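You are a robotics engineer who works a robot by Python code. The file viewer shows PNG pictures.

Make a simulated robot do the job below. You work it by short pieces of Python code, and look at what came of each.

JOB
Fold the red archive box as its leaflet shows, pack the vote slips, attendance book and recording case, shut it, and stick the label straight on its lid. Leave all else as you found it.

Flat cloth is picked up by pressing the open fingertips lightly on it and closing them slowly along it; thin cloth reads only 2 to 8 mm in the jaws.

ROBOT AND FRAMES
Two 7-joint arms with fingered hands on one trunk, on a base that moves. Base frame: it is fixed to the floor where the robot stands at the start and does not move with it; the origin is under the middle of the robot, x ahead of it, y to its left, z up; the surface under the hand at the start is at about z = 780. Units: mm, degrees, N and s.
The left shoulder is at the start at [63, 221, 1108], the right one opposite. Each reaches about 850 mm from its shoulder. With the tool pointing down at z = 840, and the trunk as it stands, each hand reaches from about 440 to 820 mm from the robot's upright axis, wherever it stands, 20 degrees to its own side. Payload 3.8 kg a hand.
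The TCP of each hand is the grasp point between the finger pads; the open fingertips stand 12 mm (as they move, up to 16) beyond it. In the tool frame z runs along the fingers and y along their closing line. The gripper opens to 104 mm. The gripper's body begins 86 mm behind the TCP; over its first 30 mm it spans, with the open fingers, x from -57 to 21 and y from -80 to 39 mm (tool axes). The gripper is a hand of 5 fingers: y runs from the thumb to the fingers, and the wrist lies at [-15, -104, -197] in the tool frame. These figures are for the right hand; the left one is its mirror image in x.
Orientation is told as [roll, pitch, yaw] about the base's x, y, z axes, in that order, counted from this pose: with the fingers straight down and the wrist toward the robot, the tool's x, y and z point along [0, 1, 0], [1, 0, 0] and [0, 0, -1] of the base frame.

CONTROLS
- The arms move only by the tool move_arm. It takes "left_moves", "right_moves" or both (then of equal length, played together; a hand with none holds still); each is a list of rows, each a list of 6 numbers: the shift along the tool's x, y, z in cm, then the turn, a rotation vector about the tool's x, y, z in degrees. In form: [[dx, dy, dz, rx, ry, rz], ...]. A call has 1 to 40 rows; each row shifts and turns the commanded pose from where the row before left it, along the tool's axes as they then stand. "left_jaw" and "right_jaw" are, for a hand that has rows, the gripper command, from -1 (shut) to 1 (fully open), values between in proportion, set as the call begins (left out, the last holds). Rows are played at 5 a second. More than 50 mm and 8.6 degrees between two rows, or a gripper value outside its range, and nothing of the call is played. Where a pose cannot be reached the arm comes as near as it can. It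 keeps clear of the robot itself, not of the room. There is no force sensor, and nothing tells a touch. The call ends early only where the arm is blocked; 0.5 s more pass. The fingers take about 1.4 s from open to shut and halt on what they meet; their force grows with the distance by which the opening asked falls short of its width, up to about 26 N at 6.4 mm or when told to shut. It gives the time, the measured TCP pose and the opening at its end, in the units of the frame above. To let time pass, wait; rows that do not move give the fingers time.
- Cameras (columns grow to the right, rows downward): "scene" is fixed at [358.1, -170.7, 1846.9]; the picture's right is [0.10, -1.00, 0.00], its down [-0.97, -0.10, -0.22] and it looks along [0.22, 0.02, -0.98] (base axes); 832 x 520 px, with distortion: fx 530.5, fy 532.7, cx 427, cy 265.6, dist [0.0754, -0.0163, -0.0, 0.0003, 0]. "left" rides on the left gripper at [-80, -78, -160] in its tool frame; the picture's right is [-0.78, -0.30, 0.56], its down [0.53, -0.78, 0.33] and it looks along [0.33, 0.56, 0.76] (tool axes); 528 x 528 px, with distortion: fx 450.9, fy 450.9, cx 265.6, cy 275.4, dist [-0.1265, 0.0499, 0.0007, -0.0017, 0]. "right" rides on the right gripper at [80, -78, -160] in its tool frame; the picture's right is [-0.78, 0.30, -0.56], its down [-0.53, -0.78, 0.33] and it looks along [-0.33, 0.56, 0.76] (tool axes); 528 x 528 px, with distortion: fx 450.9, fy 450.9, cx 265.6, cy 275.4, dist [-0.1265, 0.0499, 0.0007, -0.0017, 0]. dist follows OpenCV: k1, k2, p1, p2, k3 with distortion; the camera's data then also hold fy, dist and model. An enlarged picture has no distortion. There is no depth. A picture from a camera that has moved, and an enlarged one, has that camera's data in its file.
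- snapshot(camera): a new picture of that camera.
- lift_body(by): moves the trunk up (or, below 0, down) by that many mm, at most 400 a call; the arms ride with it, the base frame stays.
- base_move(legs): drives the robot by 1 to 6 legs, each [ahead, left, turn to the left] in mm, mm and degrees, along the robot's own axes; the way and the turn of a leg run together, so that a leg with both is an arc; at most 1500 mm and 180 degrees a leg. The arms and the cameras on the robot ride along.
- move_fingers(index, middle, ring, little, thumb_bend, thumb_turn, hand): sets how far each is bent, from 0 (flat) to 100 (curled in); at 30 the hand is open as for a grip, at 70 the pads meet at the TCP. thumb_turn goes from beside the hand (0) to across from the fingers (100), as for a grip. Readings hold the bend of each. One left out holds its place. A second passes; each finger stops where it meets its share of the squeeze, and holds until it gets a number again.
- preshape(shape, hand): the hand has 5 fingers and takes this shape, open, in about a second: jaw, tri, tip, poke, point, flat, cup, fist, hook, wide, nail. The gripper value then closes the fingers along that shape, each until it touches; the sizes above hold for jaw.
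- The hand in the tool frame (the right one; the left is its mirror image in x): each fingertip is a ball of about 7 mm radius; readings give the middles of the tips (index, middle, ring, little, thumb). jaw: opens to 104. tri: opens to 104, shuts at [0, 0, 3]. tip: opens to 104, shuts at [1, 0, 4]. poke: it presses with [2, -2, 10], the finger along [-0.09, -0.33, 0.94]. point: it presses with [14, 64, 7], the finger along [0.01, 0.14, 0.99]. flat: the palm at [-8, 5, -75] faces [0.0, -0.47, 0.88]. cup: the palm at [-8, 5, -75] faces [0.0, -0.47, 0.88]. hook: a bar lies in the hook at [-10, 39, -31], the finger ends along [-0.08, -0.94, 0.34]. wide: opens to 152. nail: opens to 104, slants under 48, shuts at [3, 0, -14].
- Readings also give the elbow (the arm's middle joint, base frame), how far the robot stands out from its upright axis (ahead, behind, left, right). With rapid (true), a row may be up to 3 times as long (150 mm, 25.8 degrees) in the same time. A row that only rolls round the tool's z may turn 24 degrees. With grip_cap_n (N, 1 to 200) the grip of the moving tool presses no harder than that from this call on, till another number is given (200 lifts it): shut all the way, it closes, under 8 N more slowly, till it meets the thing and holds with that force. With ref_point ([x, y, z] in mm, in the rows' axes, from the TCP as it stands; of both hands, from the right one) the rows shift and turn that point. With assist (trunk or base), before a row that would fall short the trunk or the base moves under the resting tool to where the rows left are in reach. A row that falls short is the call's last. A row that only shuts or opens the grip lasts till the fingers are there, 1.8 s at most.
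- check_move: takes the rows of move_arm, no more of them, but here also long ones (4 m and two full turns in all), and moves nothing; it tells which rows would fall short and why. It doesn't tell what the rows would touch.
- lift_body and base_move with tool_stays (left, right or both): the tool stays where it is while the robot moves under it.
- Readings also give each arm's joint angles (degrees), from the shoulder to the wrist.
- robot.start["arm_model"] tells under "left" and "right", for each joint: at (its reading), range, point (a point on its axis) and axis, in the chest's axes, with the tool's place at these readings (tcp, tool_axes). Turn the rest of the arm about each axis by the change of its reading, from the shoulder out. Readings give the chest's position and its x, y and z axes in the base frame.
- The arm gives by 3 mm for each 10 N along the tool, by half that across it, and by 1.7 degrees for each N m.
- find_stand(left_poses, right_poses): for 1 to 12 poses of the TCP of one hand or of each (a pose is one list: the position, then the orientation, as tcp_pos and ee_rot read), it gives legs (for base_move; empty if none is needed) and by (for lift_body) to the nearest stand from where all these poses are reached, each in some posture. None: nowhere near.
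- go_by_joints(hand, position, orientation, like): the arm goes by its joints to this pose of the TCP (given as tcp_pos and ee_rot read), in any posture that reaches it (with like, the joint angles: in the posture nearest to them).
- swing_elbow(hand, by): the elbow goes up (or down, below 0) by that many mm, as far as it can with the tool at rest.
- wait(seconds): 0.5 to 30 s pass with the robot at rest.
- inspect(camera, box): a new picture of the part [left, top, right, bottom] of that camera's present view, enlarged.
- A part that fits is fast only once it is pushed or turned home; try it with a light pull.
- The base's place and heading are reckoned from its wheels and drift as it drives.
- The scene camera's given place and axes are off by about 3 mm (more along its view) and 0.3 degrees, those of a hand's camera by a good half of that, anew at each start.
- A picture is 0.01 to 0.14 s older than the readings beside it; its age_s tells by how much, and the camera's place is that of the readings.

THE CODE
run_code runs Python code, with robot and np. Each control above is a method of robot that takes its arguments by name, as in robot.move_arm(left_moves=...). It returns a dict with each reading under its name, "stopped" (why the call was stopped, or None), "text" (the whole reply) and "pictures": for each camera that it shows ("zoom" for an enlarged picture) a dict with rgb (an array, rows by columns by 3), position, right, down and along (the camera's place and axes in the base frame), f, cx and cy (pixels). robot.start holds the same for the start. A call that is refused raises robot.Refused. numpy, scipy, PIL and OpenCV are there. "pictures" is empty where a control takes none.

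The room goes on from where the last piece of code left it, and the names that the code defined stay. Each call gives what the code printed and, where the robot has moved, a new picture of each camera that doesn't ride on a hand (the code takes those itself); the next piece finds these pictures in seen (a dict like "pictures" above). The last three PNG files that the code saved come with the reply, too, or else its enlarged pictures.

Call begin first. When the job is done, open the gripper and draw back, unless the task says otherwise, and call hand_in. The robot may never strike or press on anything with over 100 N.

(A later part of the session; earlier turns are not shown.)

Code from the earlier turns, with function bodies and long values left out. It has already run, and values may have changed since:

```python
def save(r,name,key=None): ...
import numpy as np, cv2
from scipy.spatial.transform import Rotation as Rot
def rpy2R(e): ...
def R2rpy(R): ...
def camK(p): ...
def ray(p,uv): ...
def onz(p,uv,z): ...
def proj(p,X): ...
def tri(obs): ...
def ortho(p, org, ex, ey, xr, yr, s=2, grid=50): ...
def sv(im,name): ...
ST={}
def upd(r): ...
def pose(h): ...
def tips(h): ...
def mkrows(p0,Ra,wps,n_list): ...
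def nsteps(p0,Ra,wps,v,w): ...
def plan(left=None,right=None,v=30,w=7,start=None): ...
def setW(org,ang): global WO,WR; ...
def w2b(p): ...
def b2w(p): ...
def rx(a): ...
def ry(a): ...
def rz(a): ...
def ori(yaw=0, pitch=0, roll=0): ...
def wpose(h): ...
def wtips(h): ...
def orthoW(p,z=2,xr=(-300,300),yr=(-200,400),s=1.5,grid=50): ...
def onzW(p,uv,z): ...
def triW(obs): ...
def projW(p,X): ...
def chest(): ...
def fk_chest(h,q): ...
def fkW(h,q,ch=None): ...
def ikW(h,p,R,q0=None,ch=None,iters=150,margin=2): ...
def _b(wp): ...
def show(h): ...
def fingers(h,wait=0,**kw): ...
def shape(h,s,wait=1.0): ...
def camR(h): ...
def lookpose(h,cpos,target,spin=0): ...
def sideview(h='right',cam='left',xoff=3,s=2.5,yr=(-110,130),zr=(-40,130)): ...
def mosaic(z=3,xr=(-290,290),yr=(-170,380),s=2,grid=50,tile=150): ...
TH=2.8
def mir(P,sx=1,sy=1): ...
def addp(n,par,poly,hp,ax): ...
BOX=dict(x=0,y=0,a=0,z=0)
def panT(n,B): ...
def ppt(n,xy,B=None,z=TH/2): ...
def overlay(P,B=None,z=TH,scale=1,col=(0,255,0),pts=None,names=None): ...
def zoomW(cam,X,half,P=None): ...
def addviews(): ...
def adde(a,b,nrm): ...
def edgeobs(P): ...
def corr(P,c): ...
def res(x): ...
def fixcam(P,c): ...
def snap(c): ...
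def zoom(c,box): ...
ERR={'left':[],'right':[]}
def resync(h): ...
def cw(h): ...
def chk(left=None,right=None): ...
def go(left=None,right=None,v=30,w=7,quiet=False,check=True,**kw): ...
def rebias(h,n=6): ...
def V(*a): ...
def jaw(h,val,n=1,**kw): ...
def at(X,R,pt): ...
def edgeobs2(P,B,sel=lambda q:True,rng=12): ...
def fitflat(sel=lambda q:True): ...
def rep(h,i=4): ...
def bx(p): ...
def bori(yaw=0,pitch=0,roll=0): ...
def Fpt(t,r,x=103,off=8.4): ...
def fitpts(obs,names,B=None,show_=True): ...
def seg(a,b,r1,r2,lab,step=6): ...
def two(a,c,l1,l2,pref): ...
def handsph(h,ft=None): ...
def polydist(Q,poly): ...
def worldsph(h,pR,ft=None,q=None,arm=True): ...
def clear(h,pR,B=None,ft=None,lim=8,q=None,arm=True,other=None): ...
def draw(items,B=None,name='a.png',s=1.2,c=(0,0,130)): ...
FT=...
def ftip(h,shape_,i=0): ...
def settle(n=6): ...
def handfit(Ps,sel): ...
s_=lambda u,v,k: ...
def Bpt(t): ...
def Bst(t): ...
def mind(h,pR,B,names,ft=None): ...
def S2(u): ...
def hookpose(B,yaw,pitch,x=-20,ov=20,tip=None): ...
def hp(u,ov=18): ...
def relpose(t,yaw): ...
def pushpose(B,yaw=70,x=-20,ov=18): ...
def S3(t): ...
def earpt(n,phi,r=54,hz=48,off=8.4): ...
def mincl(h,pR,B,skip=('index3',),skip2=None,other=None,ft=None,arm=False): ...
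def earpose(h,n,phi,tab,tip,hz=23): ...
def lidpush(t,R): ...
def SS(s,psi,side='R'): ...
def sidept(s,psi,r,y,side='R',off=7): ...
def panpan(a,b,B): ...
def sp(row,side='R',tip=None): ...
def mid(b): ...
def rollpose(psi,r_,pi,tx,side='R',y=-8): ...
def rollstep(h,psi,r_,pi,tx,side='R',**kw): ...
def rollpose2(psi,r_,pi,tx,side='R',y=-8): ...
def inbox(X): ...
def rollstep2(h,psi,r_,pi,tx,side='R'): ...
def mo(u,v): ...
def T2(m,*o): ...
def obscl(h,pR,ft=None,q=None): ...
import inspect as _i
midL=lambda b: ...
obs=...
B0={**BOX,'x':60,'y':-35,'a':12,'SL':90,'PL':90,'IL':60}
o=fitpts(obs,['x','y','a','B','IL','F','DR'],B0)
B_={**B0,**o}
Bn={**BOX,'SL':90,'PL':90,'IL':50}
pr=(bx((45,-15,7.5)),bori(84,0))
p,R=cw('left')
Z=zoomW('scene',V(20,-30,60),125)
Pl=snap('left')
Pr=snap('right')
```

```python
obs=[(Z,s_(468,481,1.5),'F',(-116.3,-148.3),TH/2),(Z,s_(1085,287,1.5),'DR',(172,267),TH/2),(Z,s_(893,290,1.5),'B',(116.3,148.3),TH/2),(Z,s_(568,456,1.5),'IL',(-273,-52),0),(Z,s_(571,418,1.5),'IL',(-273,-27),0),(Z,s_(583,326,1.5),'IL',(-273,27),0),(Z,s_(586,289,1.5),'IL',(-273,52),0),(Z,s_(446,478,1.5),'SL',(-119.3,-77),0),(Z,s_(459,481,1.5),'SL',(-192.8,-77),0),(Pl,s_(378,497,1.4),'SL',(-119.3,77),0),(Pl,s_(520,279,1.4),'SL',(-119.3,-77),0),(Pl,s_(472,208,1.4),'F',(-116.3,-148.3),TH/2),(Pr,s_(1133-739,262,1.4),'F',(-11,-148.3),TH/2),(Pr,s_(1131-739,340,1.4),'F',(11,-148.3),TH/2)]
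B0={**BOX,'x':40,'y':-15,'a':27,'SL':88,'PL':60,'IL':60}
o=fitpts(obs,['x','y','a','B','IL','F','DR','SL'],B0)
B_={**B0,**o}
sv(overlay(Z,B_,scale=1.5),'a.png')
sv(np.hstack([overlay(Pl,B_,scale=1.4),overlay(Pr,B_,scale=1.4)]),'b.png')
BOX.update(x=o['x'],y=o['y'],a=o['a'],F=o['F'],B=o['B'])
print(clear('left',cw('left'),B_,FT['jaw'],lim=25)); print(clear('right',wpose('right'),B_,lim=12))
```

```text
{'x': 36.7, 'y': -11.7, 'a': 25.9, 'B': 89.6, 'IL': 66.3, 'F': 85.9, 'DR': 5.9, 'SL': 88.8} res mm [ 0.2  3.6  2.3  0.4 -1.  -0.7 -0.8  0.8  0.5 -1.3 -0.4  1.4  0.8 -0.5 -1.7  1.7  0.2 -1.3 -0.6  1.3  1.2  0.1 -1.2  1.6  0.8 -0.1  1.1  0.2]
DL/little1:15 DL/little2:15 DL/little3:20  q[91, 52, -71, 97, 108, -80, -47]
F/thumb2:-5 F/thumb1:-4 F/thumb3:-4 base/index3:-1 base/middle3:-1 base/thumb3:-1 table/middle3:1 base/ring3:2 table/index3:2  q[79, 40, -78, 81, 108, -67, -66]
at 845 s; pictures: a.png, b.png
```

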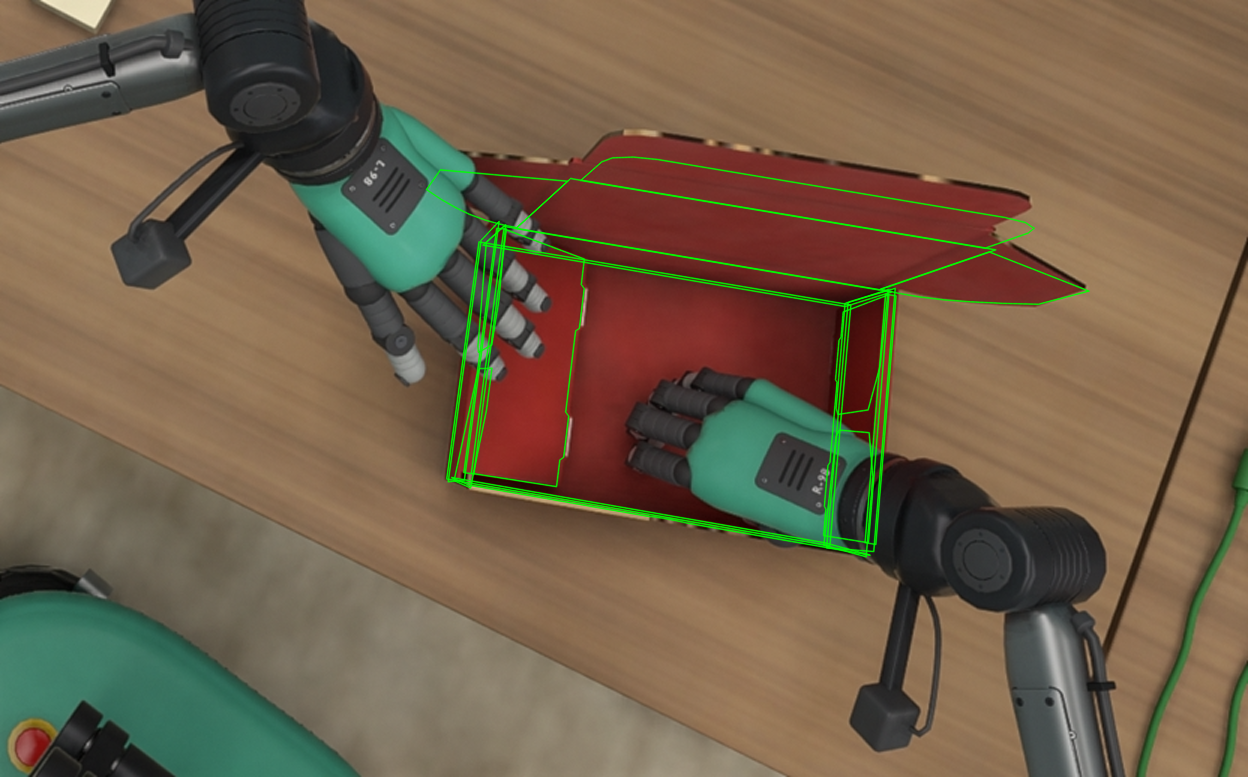

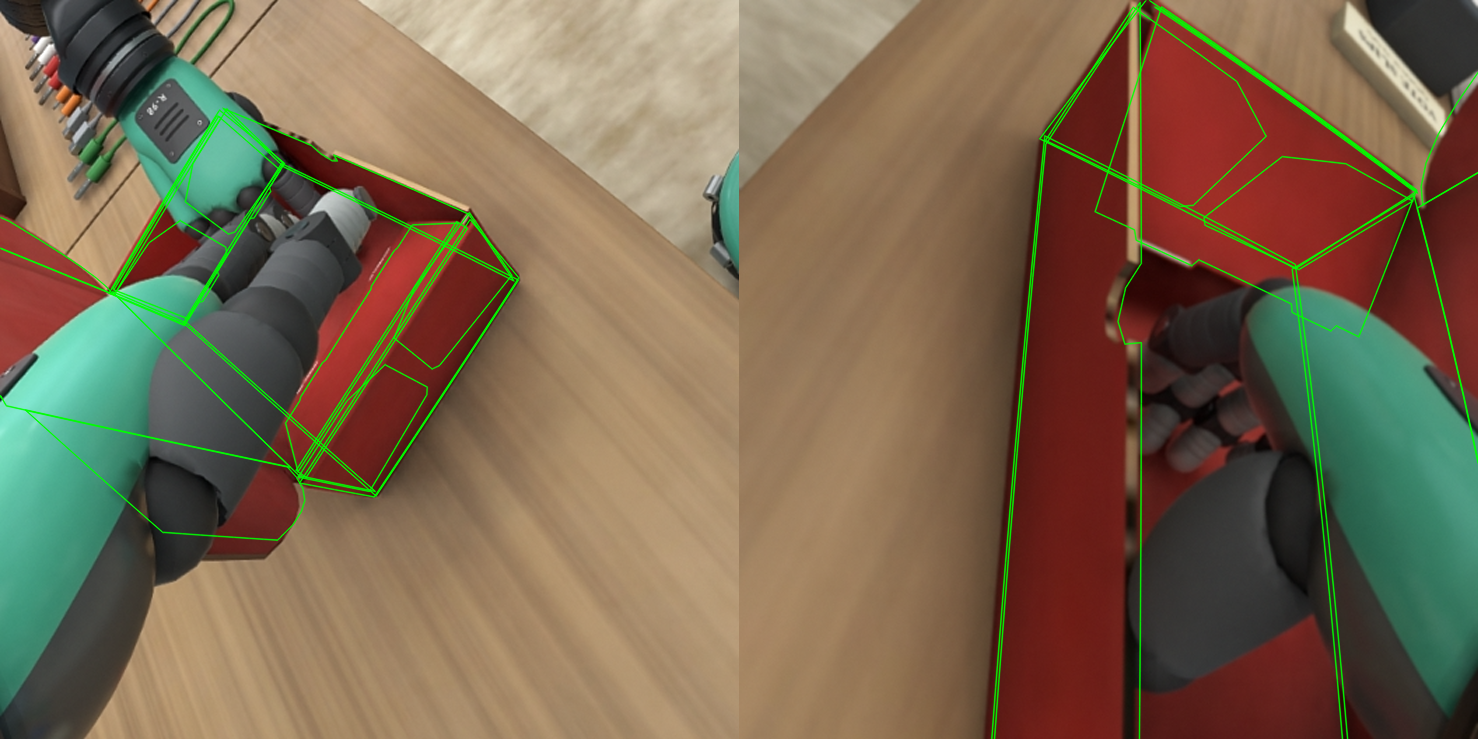

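```python
BOX.update(B=87.5,DR=12,y=-11.3)
Bn={**BOX,'SL':89,'PL':60,'IL':66}
p,R=cw('right')
pr=(bx((45,-6,7)),bori(72,0))
print(clear('right',pr,Bn,lim=15))
go(right=[(p+V(-3,5,9),R),(bx((45,-6,17)),bori(72,0)),pr],v=10,w=3)
p,R=cw('left'); go(left=(p+V(0,-15,10),R),v=15)
shape('left','jaw'); print(ST['left_bend'])
jaw('left',1,n=3); print(ST['left_bend'])
oth=worldsph('right',cw('right'))
for a in [(105,48,5,150),(113,46,6,140),(120,45,6,133),(128,45,6,129),(161,52,-2,129)]:
    pR,b=rollpose2(*a,'L'); ft=np.array(FT['jaw'],float)+(np.array(FT['shut'])-np.array(FT['jaw']))*(b-30)/40
    print(a,np.round(inbox(pR[0])),round(b),clear('left',pR,SS(90,a[0],'L'),ft,other=oth,lim=10))
Z=zoomW('scene',V(20,-30,60),125)
sv(overlay(Z,Bn,scale=1.5),'a.png')
```

```text
base/middle3:-7 base/index3:-6 base/thumb3:-6 base/ring3:-4 table/middle3:-4 table/thumb3:-4 table/index3:-3 table/ring3:-1 base/middle2:8  q[81, 30, -77, 63, 109, -71, -73]
right at [78.2  1.9 13.4] err [-1.6 -1.   6.4] rot err [0.1 0.3 0.1] q [ 81.  30. -76.  64. 108. -72. -72.]
left at [-165.5  -88.9  167.1] err [ 0.5 -0.9 -0.9] rot err [ 0.1  0.1 -0.2] q [ 93.  55. -73. 101. 109. -80. -45.]
[30.0, 30.0, 30.0, 30.0, 35.0, 97.0]
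[30.0, 30.0, 30.0, 30.0, 35.0, 97.0]
(105, 48, 5, 150) [-108.  -19.   75.] 43 IL/middle3:0 IL/index3:1 IL/ring3:4  q[84, 50, -82, 109, 83, -48, -7]
(113, 46, 6, 140) [-105.  -19.   68.] 48 IL/index3:0 IL/middle3:0 IL/ring3:4  q[83, 49, -82, 109, 83, -46, -8]
(120, 45, 6, 133) [-102.  -19.   63.] 52 IL/index3:0 IL/middle3:0 IL/ring3:4 SL/thumb3:6  q[83, 49, -82, 108, 82, -45, -8]
(128, 45, 6, 129) [-101.  -19.   58.] 54 IL/index3:0 IL/middle3:0 SL/thumb3:2 IL/ring3:3 eFL/thumb3:9  q[82, 49, -82, 108, 82, -45, -8]
(161, 52, -2, 129) [-109.  -19.   34.] 60 IL/index3:0 IL/middle3:0 IL/ring3:2 SL/thumb3:2 IL/little3:8 eFL/thumb3:9  q[84, 45, -85, 104, 80, -51, -6]
at 852 s; pictures: scene, a.png
```

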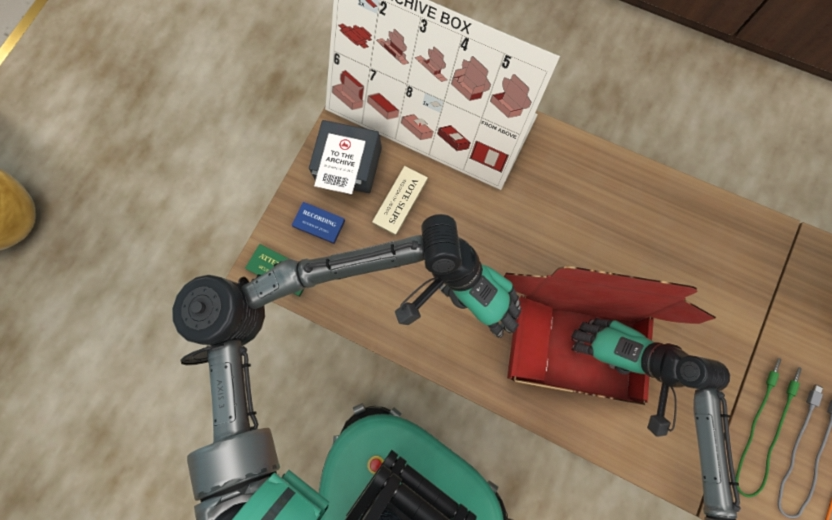

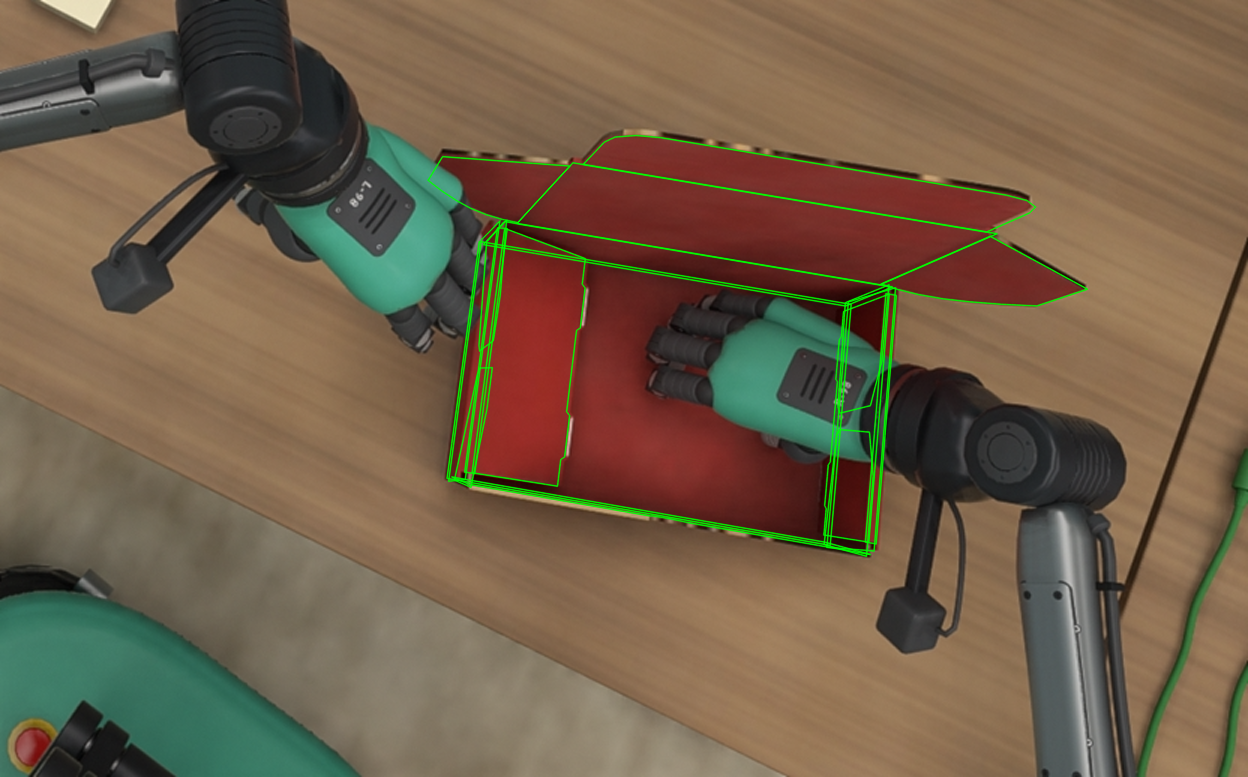

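```python
pR,b=rollpose2(105,48,5,150,'L')
fingers('left',index=b,middle=b,ring=b,little=b,thumb_bend=b)
up=(pR[0]+V(0,0,55),pR[1])
for t in np.linspace(0,1,5):
    p0,R0=cw('left'); Rm=Rot.from_rotvec(Rot.from_matrix(up[1]@R0.T).as_rotvec()*t).as_matrix()@R0
    print(clear('left',(p0+(up[0]-p0)*t,Rm),Bn,lim=20))
go(left=[up,pR],v=15,w=4)
for a in [(113,46,6,140),(120,45,6,133),(128,45,6,129),(137,47,4,129),(146,49,2,129),(154,51,0,129),(161,52,-2,129)]:
    rollstep2('left',*a,'L')
Z=zoomW('scene',V(20,-30,60),125)
sv(overlay(Z,SS(90,161,'L'),scale=1.5,names=['IL','SL','F','base']),'a.png')
Pr=snap('right'); sv(np.hstack([cv2.resize(Pr['rgb'],None,fx=1.4,fy=1.4),overlay(Pr,SS(90,161,'L'),scale=1.4,names=['IL','SL','F','base'])]),'b.png')
```

```text
q[93, 55, -73, 100, 109, -80, -45]
  q[92, 54, -73, 103, 106, -73, -37]
  q[91, 53, -75, 106, 102, -66, -28]
  q[90, 52, -76, 108, 96, -59, -18]
  q[89, 50, -79, 110, 88, -53, -6]
left at [-50.8 -76.8  74. ] err [ 1.6 -1.1 -0.6] rot err [-2.8  5.4 -0.1] q [ 83.  50. -80. 110.  83. -49.  -7.]
113 b 48.0 [48.0, 48.0, 48.0, 48.0, 46.0, 98.0] mid [-69.   -8.4  63.4] thumb [-142.2  -22.2   64.1] err [-0.3 -0.5 -1.4]
120 b 51.5 [51.0, 51.0, 51.0, 51.0, 49.0, 98.0] mid [-70.5  -9.9  58.9] thumb [-137.2  -25.8   60.1] err [ 0.3 -1.4 -0.1]
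128 b 54.0 [54.0, 53.0, 54.0, 54.0, 55.0, 98.0] mid [-71.9  -9.5  53.5] thumb [-133.1  -24.9   53.9] err [ 0.4 -1.1 -0.6]
137 b 54.9 [54.0, 54.0, 54.0, 54.0, 55.0, 98.0] mid [-73.9 -10.   45.1] thumb [-132.5  -26.2   48.3] err [ 1.2 -1.8  0.1]
146 b 56.3 [50.0, 56.0, 56.0, 56.0, 57.0, 98.0] mid [-78.4  -8.4  35.9] thumb [-131.3  -24.4   41.8] err [ 0.1 -0.4 -1.9]
154 b 58.0 [54.0, 56.0, 57.0, 57.0, 58.0, 98.0] mid [-81.5  -9.6  32.6] thumb [-133.6  -24.2   36.9] err [-0.4 -1.3 -0.3]
161 b 59.9 [59.0, 59.0, 59.0, 59.0, 59.0, 98.0] mid [-87.3  -8.   26. ] thumb [-132.5  -24.8   33.5] err [-0.3 -0.5 -0.6]
at 872 s; pictures: scene, a.png, b.png
```

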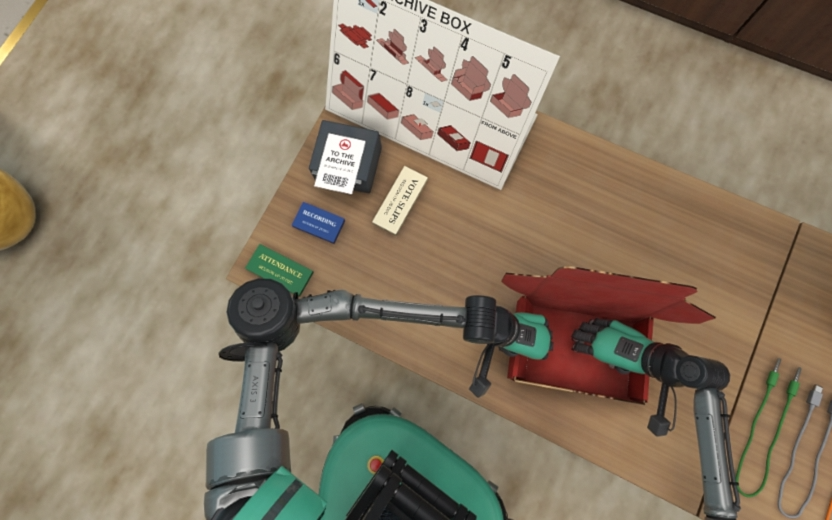

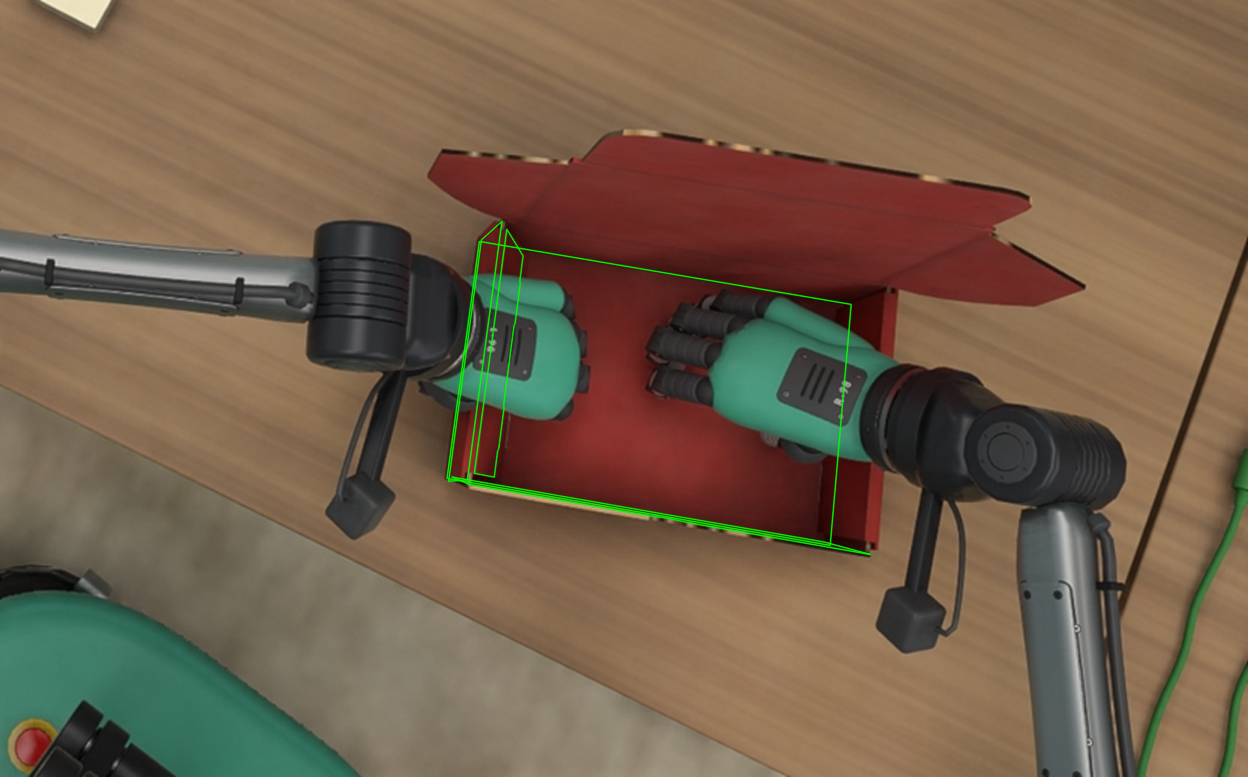

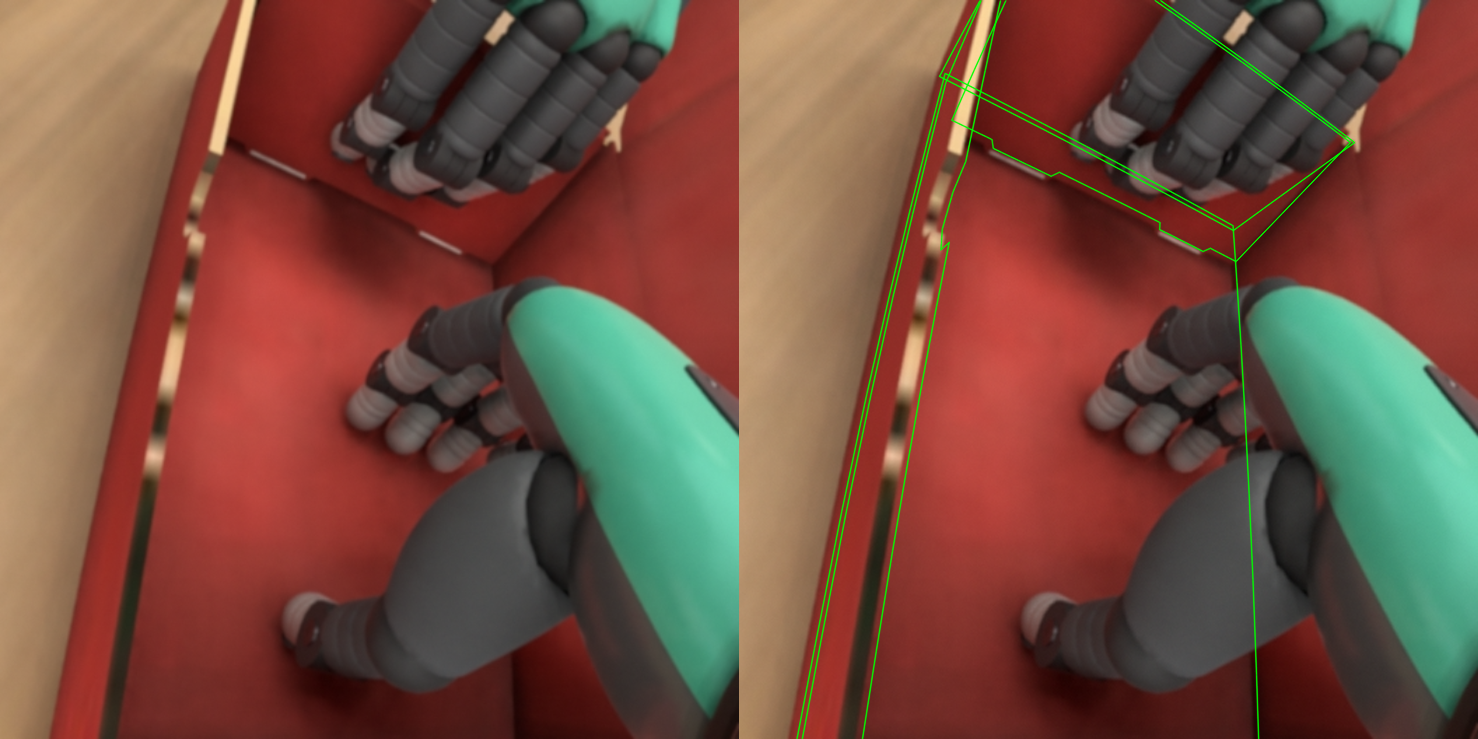

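```python
print(np.array(ERR['left'][-4:]),ST['left_joint angles'])
go(left=(bx((-112,-18,29)),bori(-90,-6)),v=4,check=False)
print(inbox(wtips('left')))
jaw('left',-1,n=5)
print(ST['left_bend'],inbox(wtips('left')),inbox(wpose('left')[0]))
Pr=snap('right'); sv(np.hstack([cv2.resize(Pr['rgb'],None,fx=1.4,fy=1.4),overlay(Pr,SS(90,180,'L'),scale=1.4,names=['IL','SL','F','base'])]),'b.png')
```

```text
[[ 1.2 -1.8  0.1 -2.7  5.4  0. ]
 [ 0.1 -0.4 -1.9 -2.5  5.4  0.2]
 [-0.4 -1.3 -0.3 -2.8  5.2  0. ]
 [-0.3 -0.5 -0.6 -2.6  5.3  0.1]] [82.3, 44.8, -83.2, 105.1, 79.0, -52.3, -5.5]
left at [-52.7 -76.3  30. ] err [3.5 0.1 1. ] rot err [-2.3  5.2  0. ] q [ 84.  43. -85. 103.  79. -56.  -5.]
[[ -90.9  -24.3   21.7]
 [ -87.8   -8.    21.5]
 [ -87.2    8.2   26.1]
 [ -82.4   23.7   37.3]
 [-132.4  -24.6   31.9]]
[62.0, 62.0, 63.0, 65.0, 64.0, 100.0] [[ -93.8  -24.5   24.7]
 [ -93.    -9.1   25.1]
 [ -93.5    8.9   28.7]
 [ -92.4   22.9   41.2]
 [-124.3  -19.3   32.8]] [-110.8  -19.2   31.8]
at 876 s; pictures: scene, b.png
```

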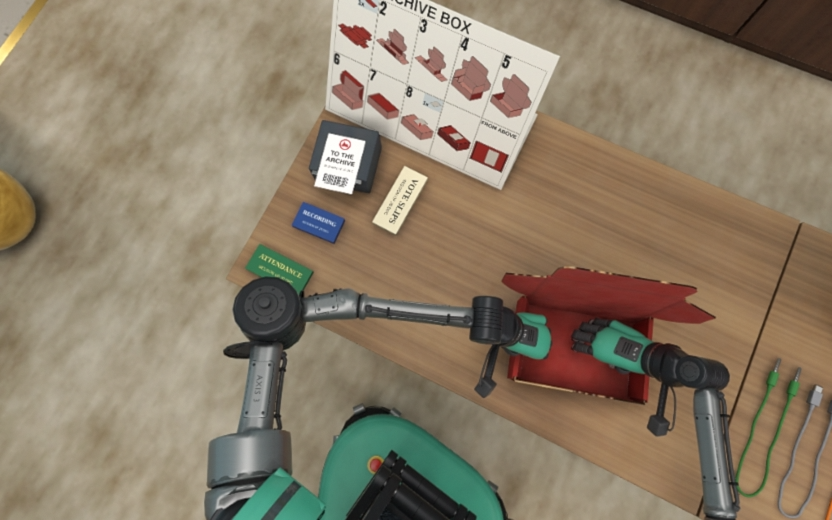

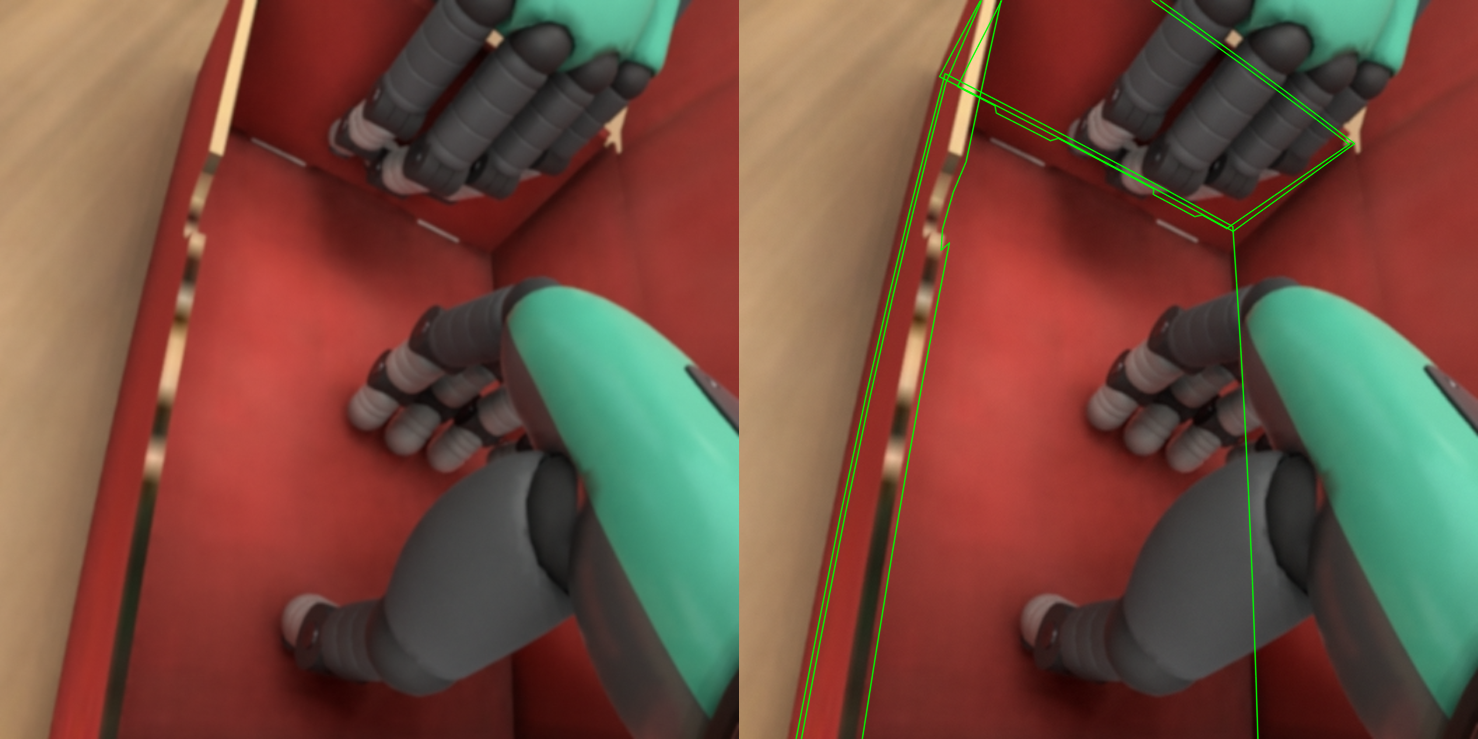

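```python
r=jaw('left',-1,n=2); print(r['text'])
print([ (j['range']) for j in robot.start['arm_model']['left']['joints']] if 'joints' in robot.start['arm_model']['left'] else robot.start['arm_model']['left'])
q=np.array(ST['left_joint angles']); f=fkW('left',q); p,R=wpose('left')
print(f[0],p,np.degrees(Rot.from_matrix(f[1]@R.T).as_rotvec()), np.degrees(Rot.from_matrix(cw('left')[1]@R.T).as_rotvec()))
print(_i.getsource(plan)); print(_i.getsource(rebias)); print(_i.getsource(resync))
```

```text
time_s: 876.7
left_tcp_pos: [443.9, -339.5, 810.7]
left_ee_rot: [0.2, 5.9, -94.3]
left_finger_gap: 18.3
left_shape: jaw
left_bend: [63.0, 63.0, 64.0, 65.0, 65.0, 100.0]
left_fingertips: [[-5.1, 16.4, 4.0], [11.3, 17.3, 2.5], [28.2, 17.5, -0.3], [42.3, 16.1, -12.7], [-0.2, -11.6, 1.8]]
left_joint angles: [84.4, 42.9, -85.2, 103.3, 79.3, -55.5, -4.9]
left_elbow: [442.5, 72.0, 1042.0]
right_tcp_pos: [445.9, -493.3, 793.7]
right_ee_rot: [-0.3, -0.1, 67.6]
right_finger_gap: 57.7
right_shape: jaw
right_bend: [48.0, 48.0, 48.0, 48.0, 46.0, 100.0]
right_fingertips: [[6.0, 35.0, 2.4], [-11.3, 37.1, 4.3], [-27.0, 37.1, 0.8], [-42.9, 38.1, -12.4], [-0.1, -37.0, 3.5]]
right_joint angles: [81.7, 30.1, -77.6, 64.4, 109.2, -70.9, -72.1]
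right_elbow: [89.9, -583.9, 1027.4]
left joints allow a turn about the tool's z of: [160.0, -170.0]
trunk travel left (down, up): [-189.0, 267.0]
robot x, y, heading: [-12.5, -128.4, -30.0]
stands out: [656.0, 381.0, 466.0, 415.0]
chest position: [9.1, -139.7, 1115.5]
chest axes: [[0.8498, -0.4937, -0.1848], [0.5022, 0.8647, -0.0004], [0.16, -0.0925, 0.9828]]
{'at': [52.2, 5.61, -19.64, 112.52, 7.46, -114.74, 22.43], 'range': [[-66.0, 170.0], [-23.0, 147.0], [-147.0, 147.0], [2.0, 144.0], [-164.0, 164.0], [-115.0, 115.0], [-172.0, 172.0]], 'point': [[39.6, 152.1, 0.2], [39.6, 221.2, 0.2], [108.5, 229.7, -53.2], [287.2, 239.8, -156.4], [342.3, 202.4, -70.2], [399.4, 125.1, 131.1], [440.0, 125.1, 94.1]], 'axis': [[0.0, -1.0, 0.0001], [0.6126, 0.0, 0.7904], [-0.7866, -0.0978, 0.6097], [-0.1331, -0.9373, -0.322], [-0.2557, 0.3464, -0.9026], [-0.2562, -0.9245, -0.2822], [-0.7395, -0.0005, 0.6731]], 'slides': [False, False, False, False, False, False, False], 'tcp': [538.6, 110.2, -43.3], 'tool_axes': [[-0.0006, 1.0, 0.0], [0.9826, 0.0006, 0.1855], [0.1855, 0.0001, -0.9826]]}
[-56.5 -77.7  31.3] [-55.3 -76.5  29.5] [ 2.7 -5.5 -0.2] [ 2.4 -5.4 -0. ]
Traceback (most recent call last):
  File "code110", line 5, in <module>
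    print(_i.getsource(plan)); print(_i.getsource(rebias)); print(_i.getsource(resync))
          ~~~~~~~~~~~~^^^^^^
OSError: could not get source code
at 877 s; pictures: scene
```

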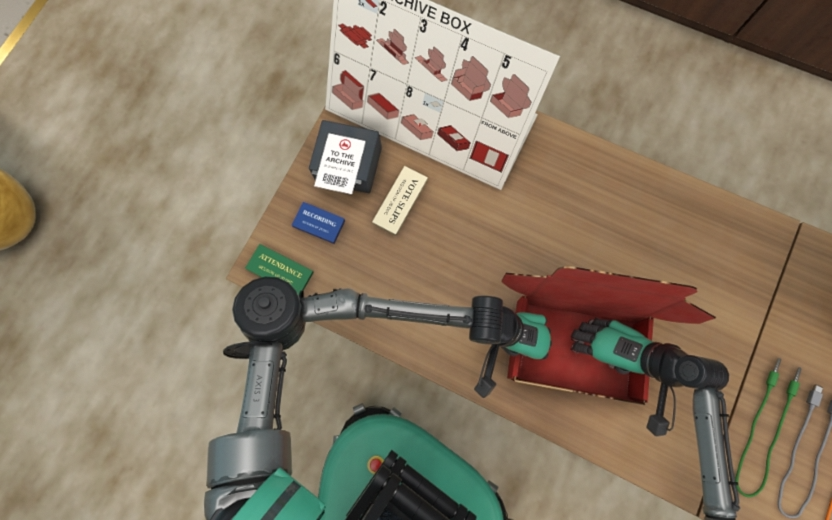

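```python
R0=np.array([[0,1,0],[1,0,0],[0,0,-1.]]).T
for h in('left','right'):
    p,R=wpose(h); print(h,inbox(p),inbox(cw(h)[0]),np.degrees(Rot.from_matrix(cw(h)[1]@R.T).as_rotvec()))
print(inbox(wtips('left'))); print(np.degrees(Rot.from_matrix(bori(-90,-6)@cw('left')[1].T).as_rotvec()))
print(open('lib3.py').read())
Pl=zoom('left',[150,60,450,360]); sv(Pl,'a.png')
sv(zoom('right',[130,0,470,240]),'b.png')
```

```text
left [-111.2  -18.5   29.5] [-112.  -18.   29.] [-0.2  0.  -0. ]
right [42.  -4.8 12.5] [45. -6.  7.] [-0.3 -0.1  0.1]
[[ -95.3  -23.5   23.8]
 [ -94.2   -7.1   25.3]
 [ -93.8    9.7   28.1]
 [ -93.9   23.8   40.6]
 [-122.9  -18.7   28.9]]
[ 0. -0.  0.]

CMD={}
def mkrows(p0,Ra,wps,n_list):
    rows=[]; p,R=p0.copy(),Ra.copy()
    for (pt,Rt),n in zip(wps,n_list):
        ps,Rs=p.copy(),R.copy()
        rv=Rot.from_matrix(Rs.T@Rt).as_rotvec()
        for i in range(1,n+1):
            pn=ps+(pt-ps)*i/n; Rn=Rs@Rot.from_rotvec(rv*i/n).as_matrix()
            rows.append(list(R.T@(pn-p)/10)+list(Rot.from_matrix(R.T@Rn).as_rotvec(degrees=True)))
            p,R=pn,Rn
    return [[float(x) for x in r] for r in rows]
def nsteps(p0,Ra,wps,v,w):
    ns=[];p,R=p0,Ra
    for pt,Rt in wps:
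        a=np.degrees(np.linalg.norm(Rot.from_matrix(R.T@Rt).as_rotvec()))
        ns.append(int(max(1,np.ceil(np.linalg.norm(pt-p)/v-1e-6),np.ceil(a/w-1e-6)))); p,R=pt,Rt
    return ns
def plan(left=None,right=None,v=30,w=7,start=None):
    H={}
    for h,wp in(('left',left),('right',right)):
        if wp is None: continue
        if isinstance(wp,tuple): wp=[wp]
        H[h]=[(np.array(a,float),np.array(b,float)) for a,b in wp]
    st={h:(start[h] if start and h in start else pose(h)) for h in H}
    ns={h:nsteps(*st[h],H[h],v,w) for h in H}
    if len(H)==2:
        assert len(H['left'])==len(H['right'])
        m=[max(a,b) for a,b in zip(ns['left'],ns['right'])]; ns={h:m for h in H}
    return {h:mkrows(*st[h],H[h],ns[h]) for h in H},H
at 877 s; pictures: a.png, b.png
```

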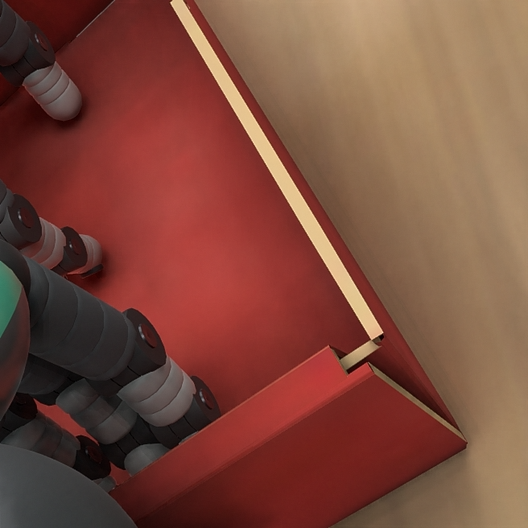

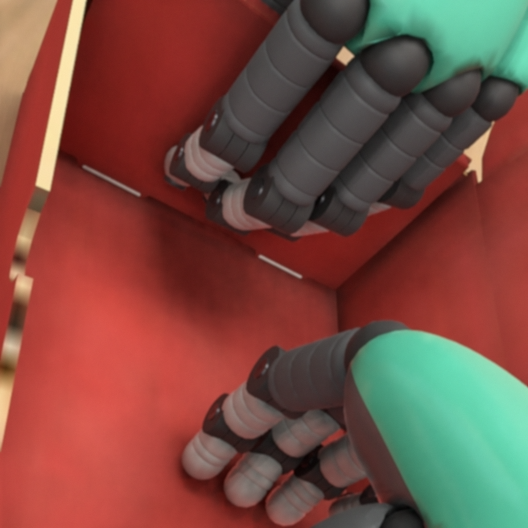

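```python
fingers('left',index=58,middle=58,ring=58,little=58,thumb_bend=58)
go(left=(bx((-109,-16,18)),bori(-90,-4)),v=5,check=False)
print(inbox(wtips('left')))
r=jaw('left',-1,n=8)
print(ST['left_bend'],ST['left_finger_gap'],inbox(wtips('left')),inbox(wpose('left')[0]))
sv(zoom('right',[130,0,470,240]),'b.png')
```

```text
left at [-53.4 -72.7  18.4] err [1.  0.6 0.4] rot err [-0.1  0.3 -0.2] q [ 83.  43. -85. 102.  78. -53.  -6.]
[[ -84.1  -21.9   11.8]
 [ -84.5   -5.4   11.9]
 [ -82.8   11.7   16.1]
 [ -81.    27.4   28.3]
 [-132.1  -13.6   16.7]]
[70.0, 68.0, 68.0, 67.0, 64.0, 100.0] 15.2 [[-100.8  -20.8   13.6]
 [ -99.5   -6.3   13.9]
 [-100.6   11.1   16.4]
 [ -96.5   25.9   26.7]
 [-120.9  -16.2   16.1]] [-111.3  -16.1   16.2]
at 881 s; pictures: scene, b.png
```

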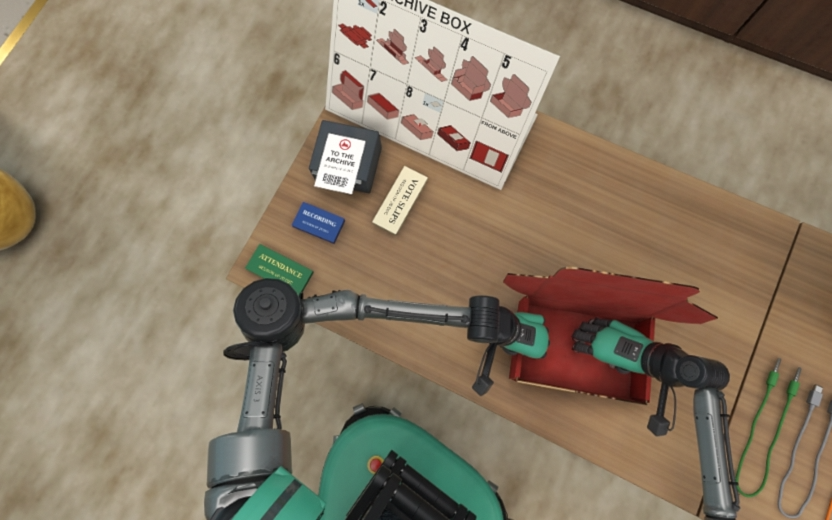

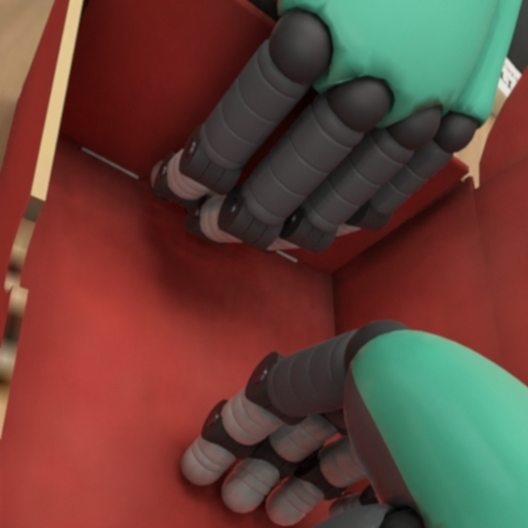

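```python
BOX.update(SL=90,PL=90,IL=90,eFL=90,eBL=90)
d_=rz(BOX['a'])@V(5,0,0); BOX['x']+=d_[0]; BOX['y']+=d_[1]
p,R=cw('right')
wr=[(p+V(0,0,20),R),(p+V(5,-15,110),R),(V(230,-190,170),ori(70,0))]
for w_ in wr: print(clear('right',w_,lim=15))
go(right=wr,v=25)
# slide box with left pinch
pl,Rl_=cw('left'); rel=inbox(pl); a0=BOX['a']; c0=V(BOX['x'],BOX['y'],0); c1=V(-10,-48,0)
wl=[]
for t in (0.25,0.5,0.75,1):
    a_=a0*(1-t); c=c0+(c1-c0)*t
    wl.append((c+rz(a_)@rel,rz(a_-a0)@Rl_))
go(left=wl,v=8,w=2.5)
BOX.update(x=-10,y=-48,a=0)
Z=zoomW('scene',V(-10,-30,60),125)
sv(overlay(Z,scale=1.5),'a.png')
```

```text
base/index3:13 base/middle3:14 base/thumb3:14  q[83, 31, -77, 65, 110, -72, -72]
  q[90, 36, -75, 74, 112, -78, -63]
  q[87, 92, -69, 128, 116, -65, -37]
right at [ 229.3 -189.6  167.6] err [-0.7  0.4 -2.4] rot err [-0.1 -0.4  0. ] q [ 86.  92. -67. 128. 116. -65. -36.]
left at [-123.4  -63.5   17. ] err [ 0.6  0.5 -1. ] rot err [-0.3 -0.1 -0.3] q [ 80.  46. -79.  92. 102. -64. -53.]
at 889 s; pictures: scene, a.png
```

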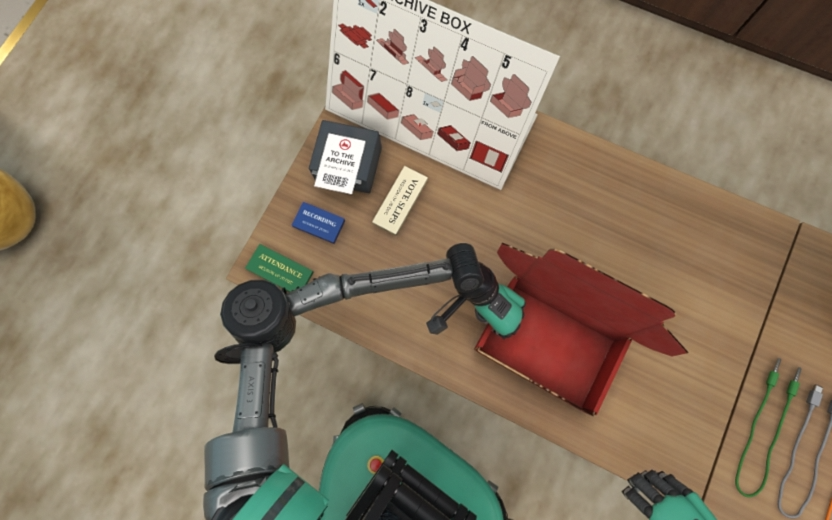

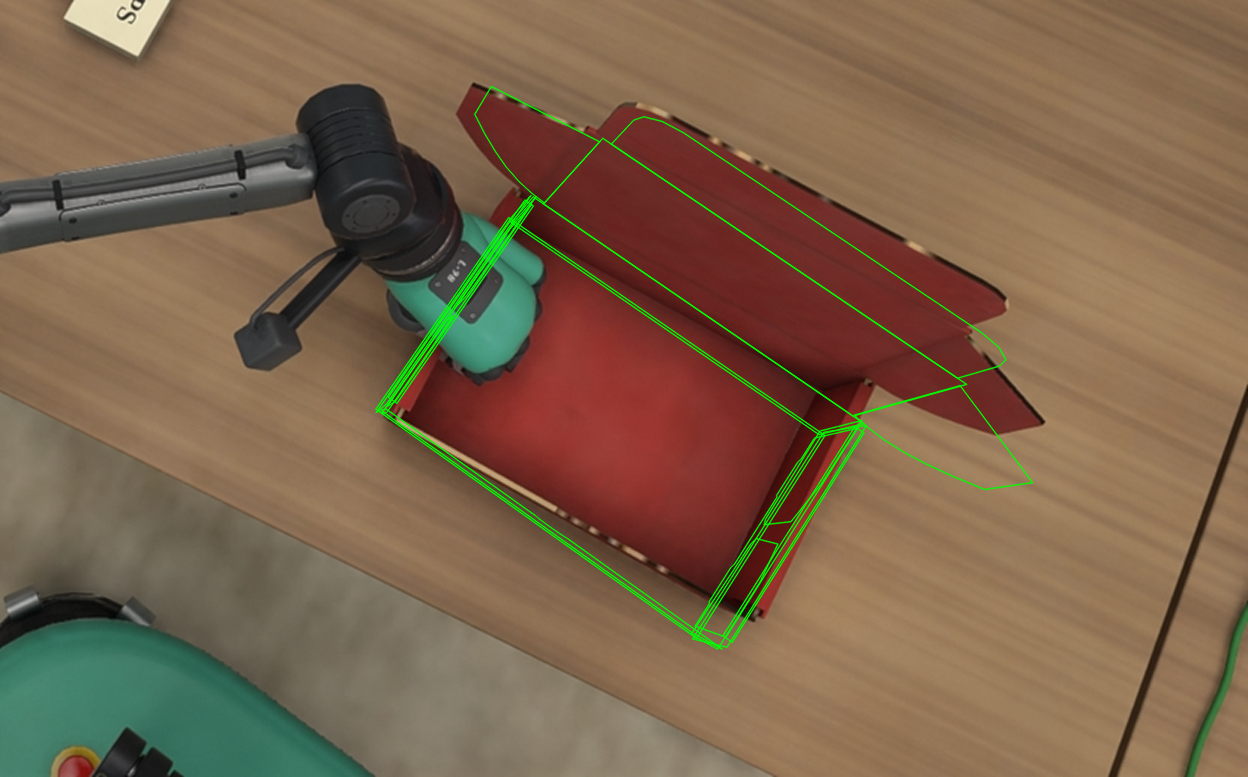

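```python
pl,Rl_=cw('left')
go(left=[(pl,rz(-7)@Rl_)],v=8,w=2)
jaw('left',-0.2,n=2)
print(ST['left_finger_gap'])
Pr=snap('right')
pl,Rl_=cw('left')
wl=[(pl+V(0,0,40),Rl_),(pl+V(0,-5,85),Rl_),(V(-200,-130,150),ori(-75,0))]
for w_ in wl: print(clear('left',w_,lim=12))
go(left=wl,v=20)
Z=zoomW('scene',V(-10,-30,60),125)
sv(cv2.resize(Z['rgb'],None,fx=1.5,fy=1.5,interpolation=cv2.INTER_CUBIC),'a.png')
Pl=snap('left');Pr=snap('right')
sv(np.hstack([cv2.resize(P_['rgb'],None,fx=1.4,fy=1.4,interpolation=cv2.INTER_CUBIC) for P_ in(Pl,Pr)]),'b.png')
```

```text
left at [-123.   -63.7   16.8] err [ 1.   0.3 -1.2] rot err [ 0.1 -0.  -0.2] q [ 81.  45. -80.  89. 105. -67. -61.]
41.8
  q[84, 46, -78, 90, 106, -71, -58]
  q[88, 47, -77, 93, 108, -74, -55]
  q[87, 74, -72, 116, 110, -66, -36]
left at [-199.9 -129.9  148.8] err [ 0.1  0.1 -1.2] rot err [-0.   0.1 -0.1] q [ 86.  74. -70. 117. 110. -66. -36.]
at 894 s; pictures: scene, a.png, b.png
```

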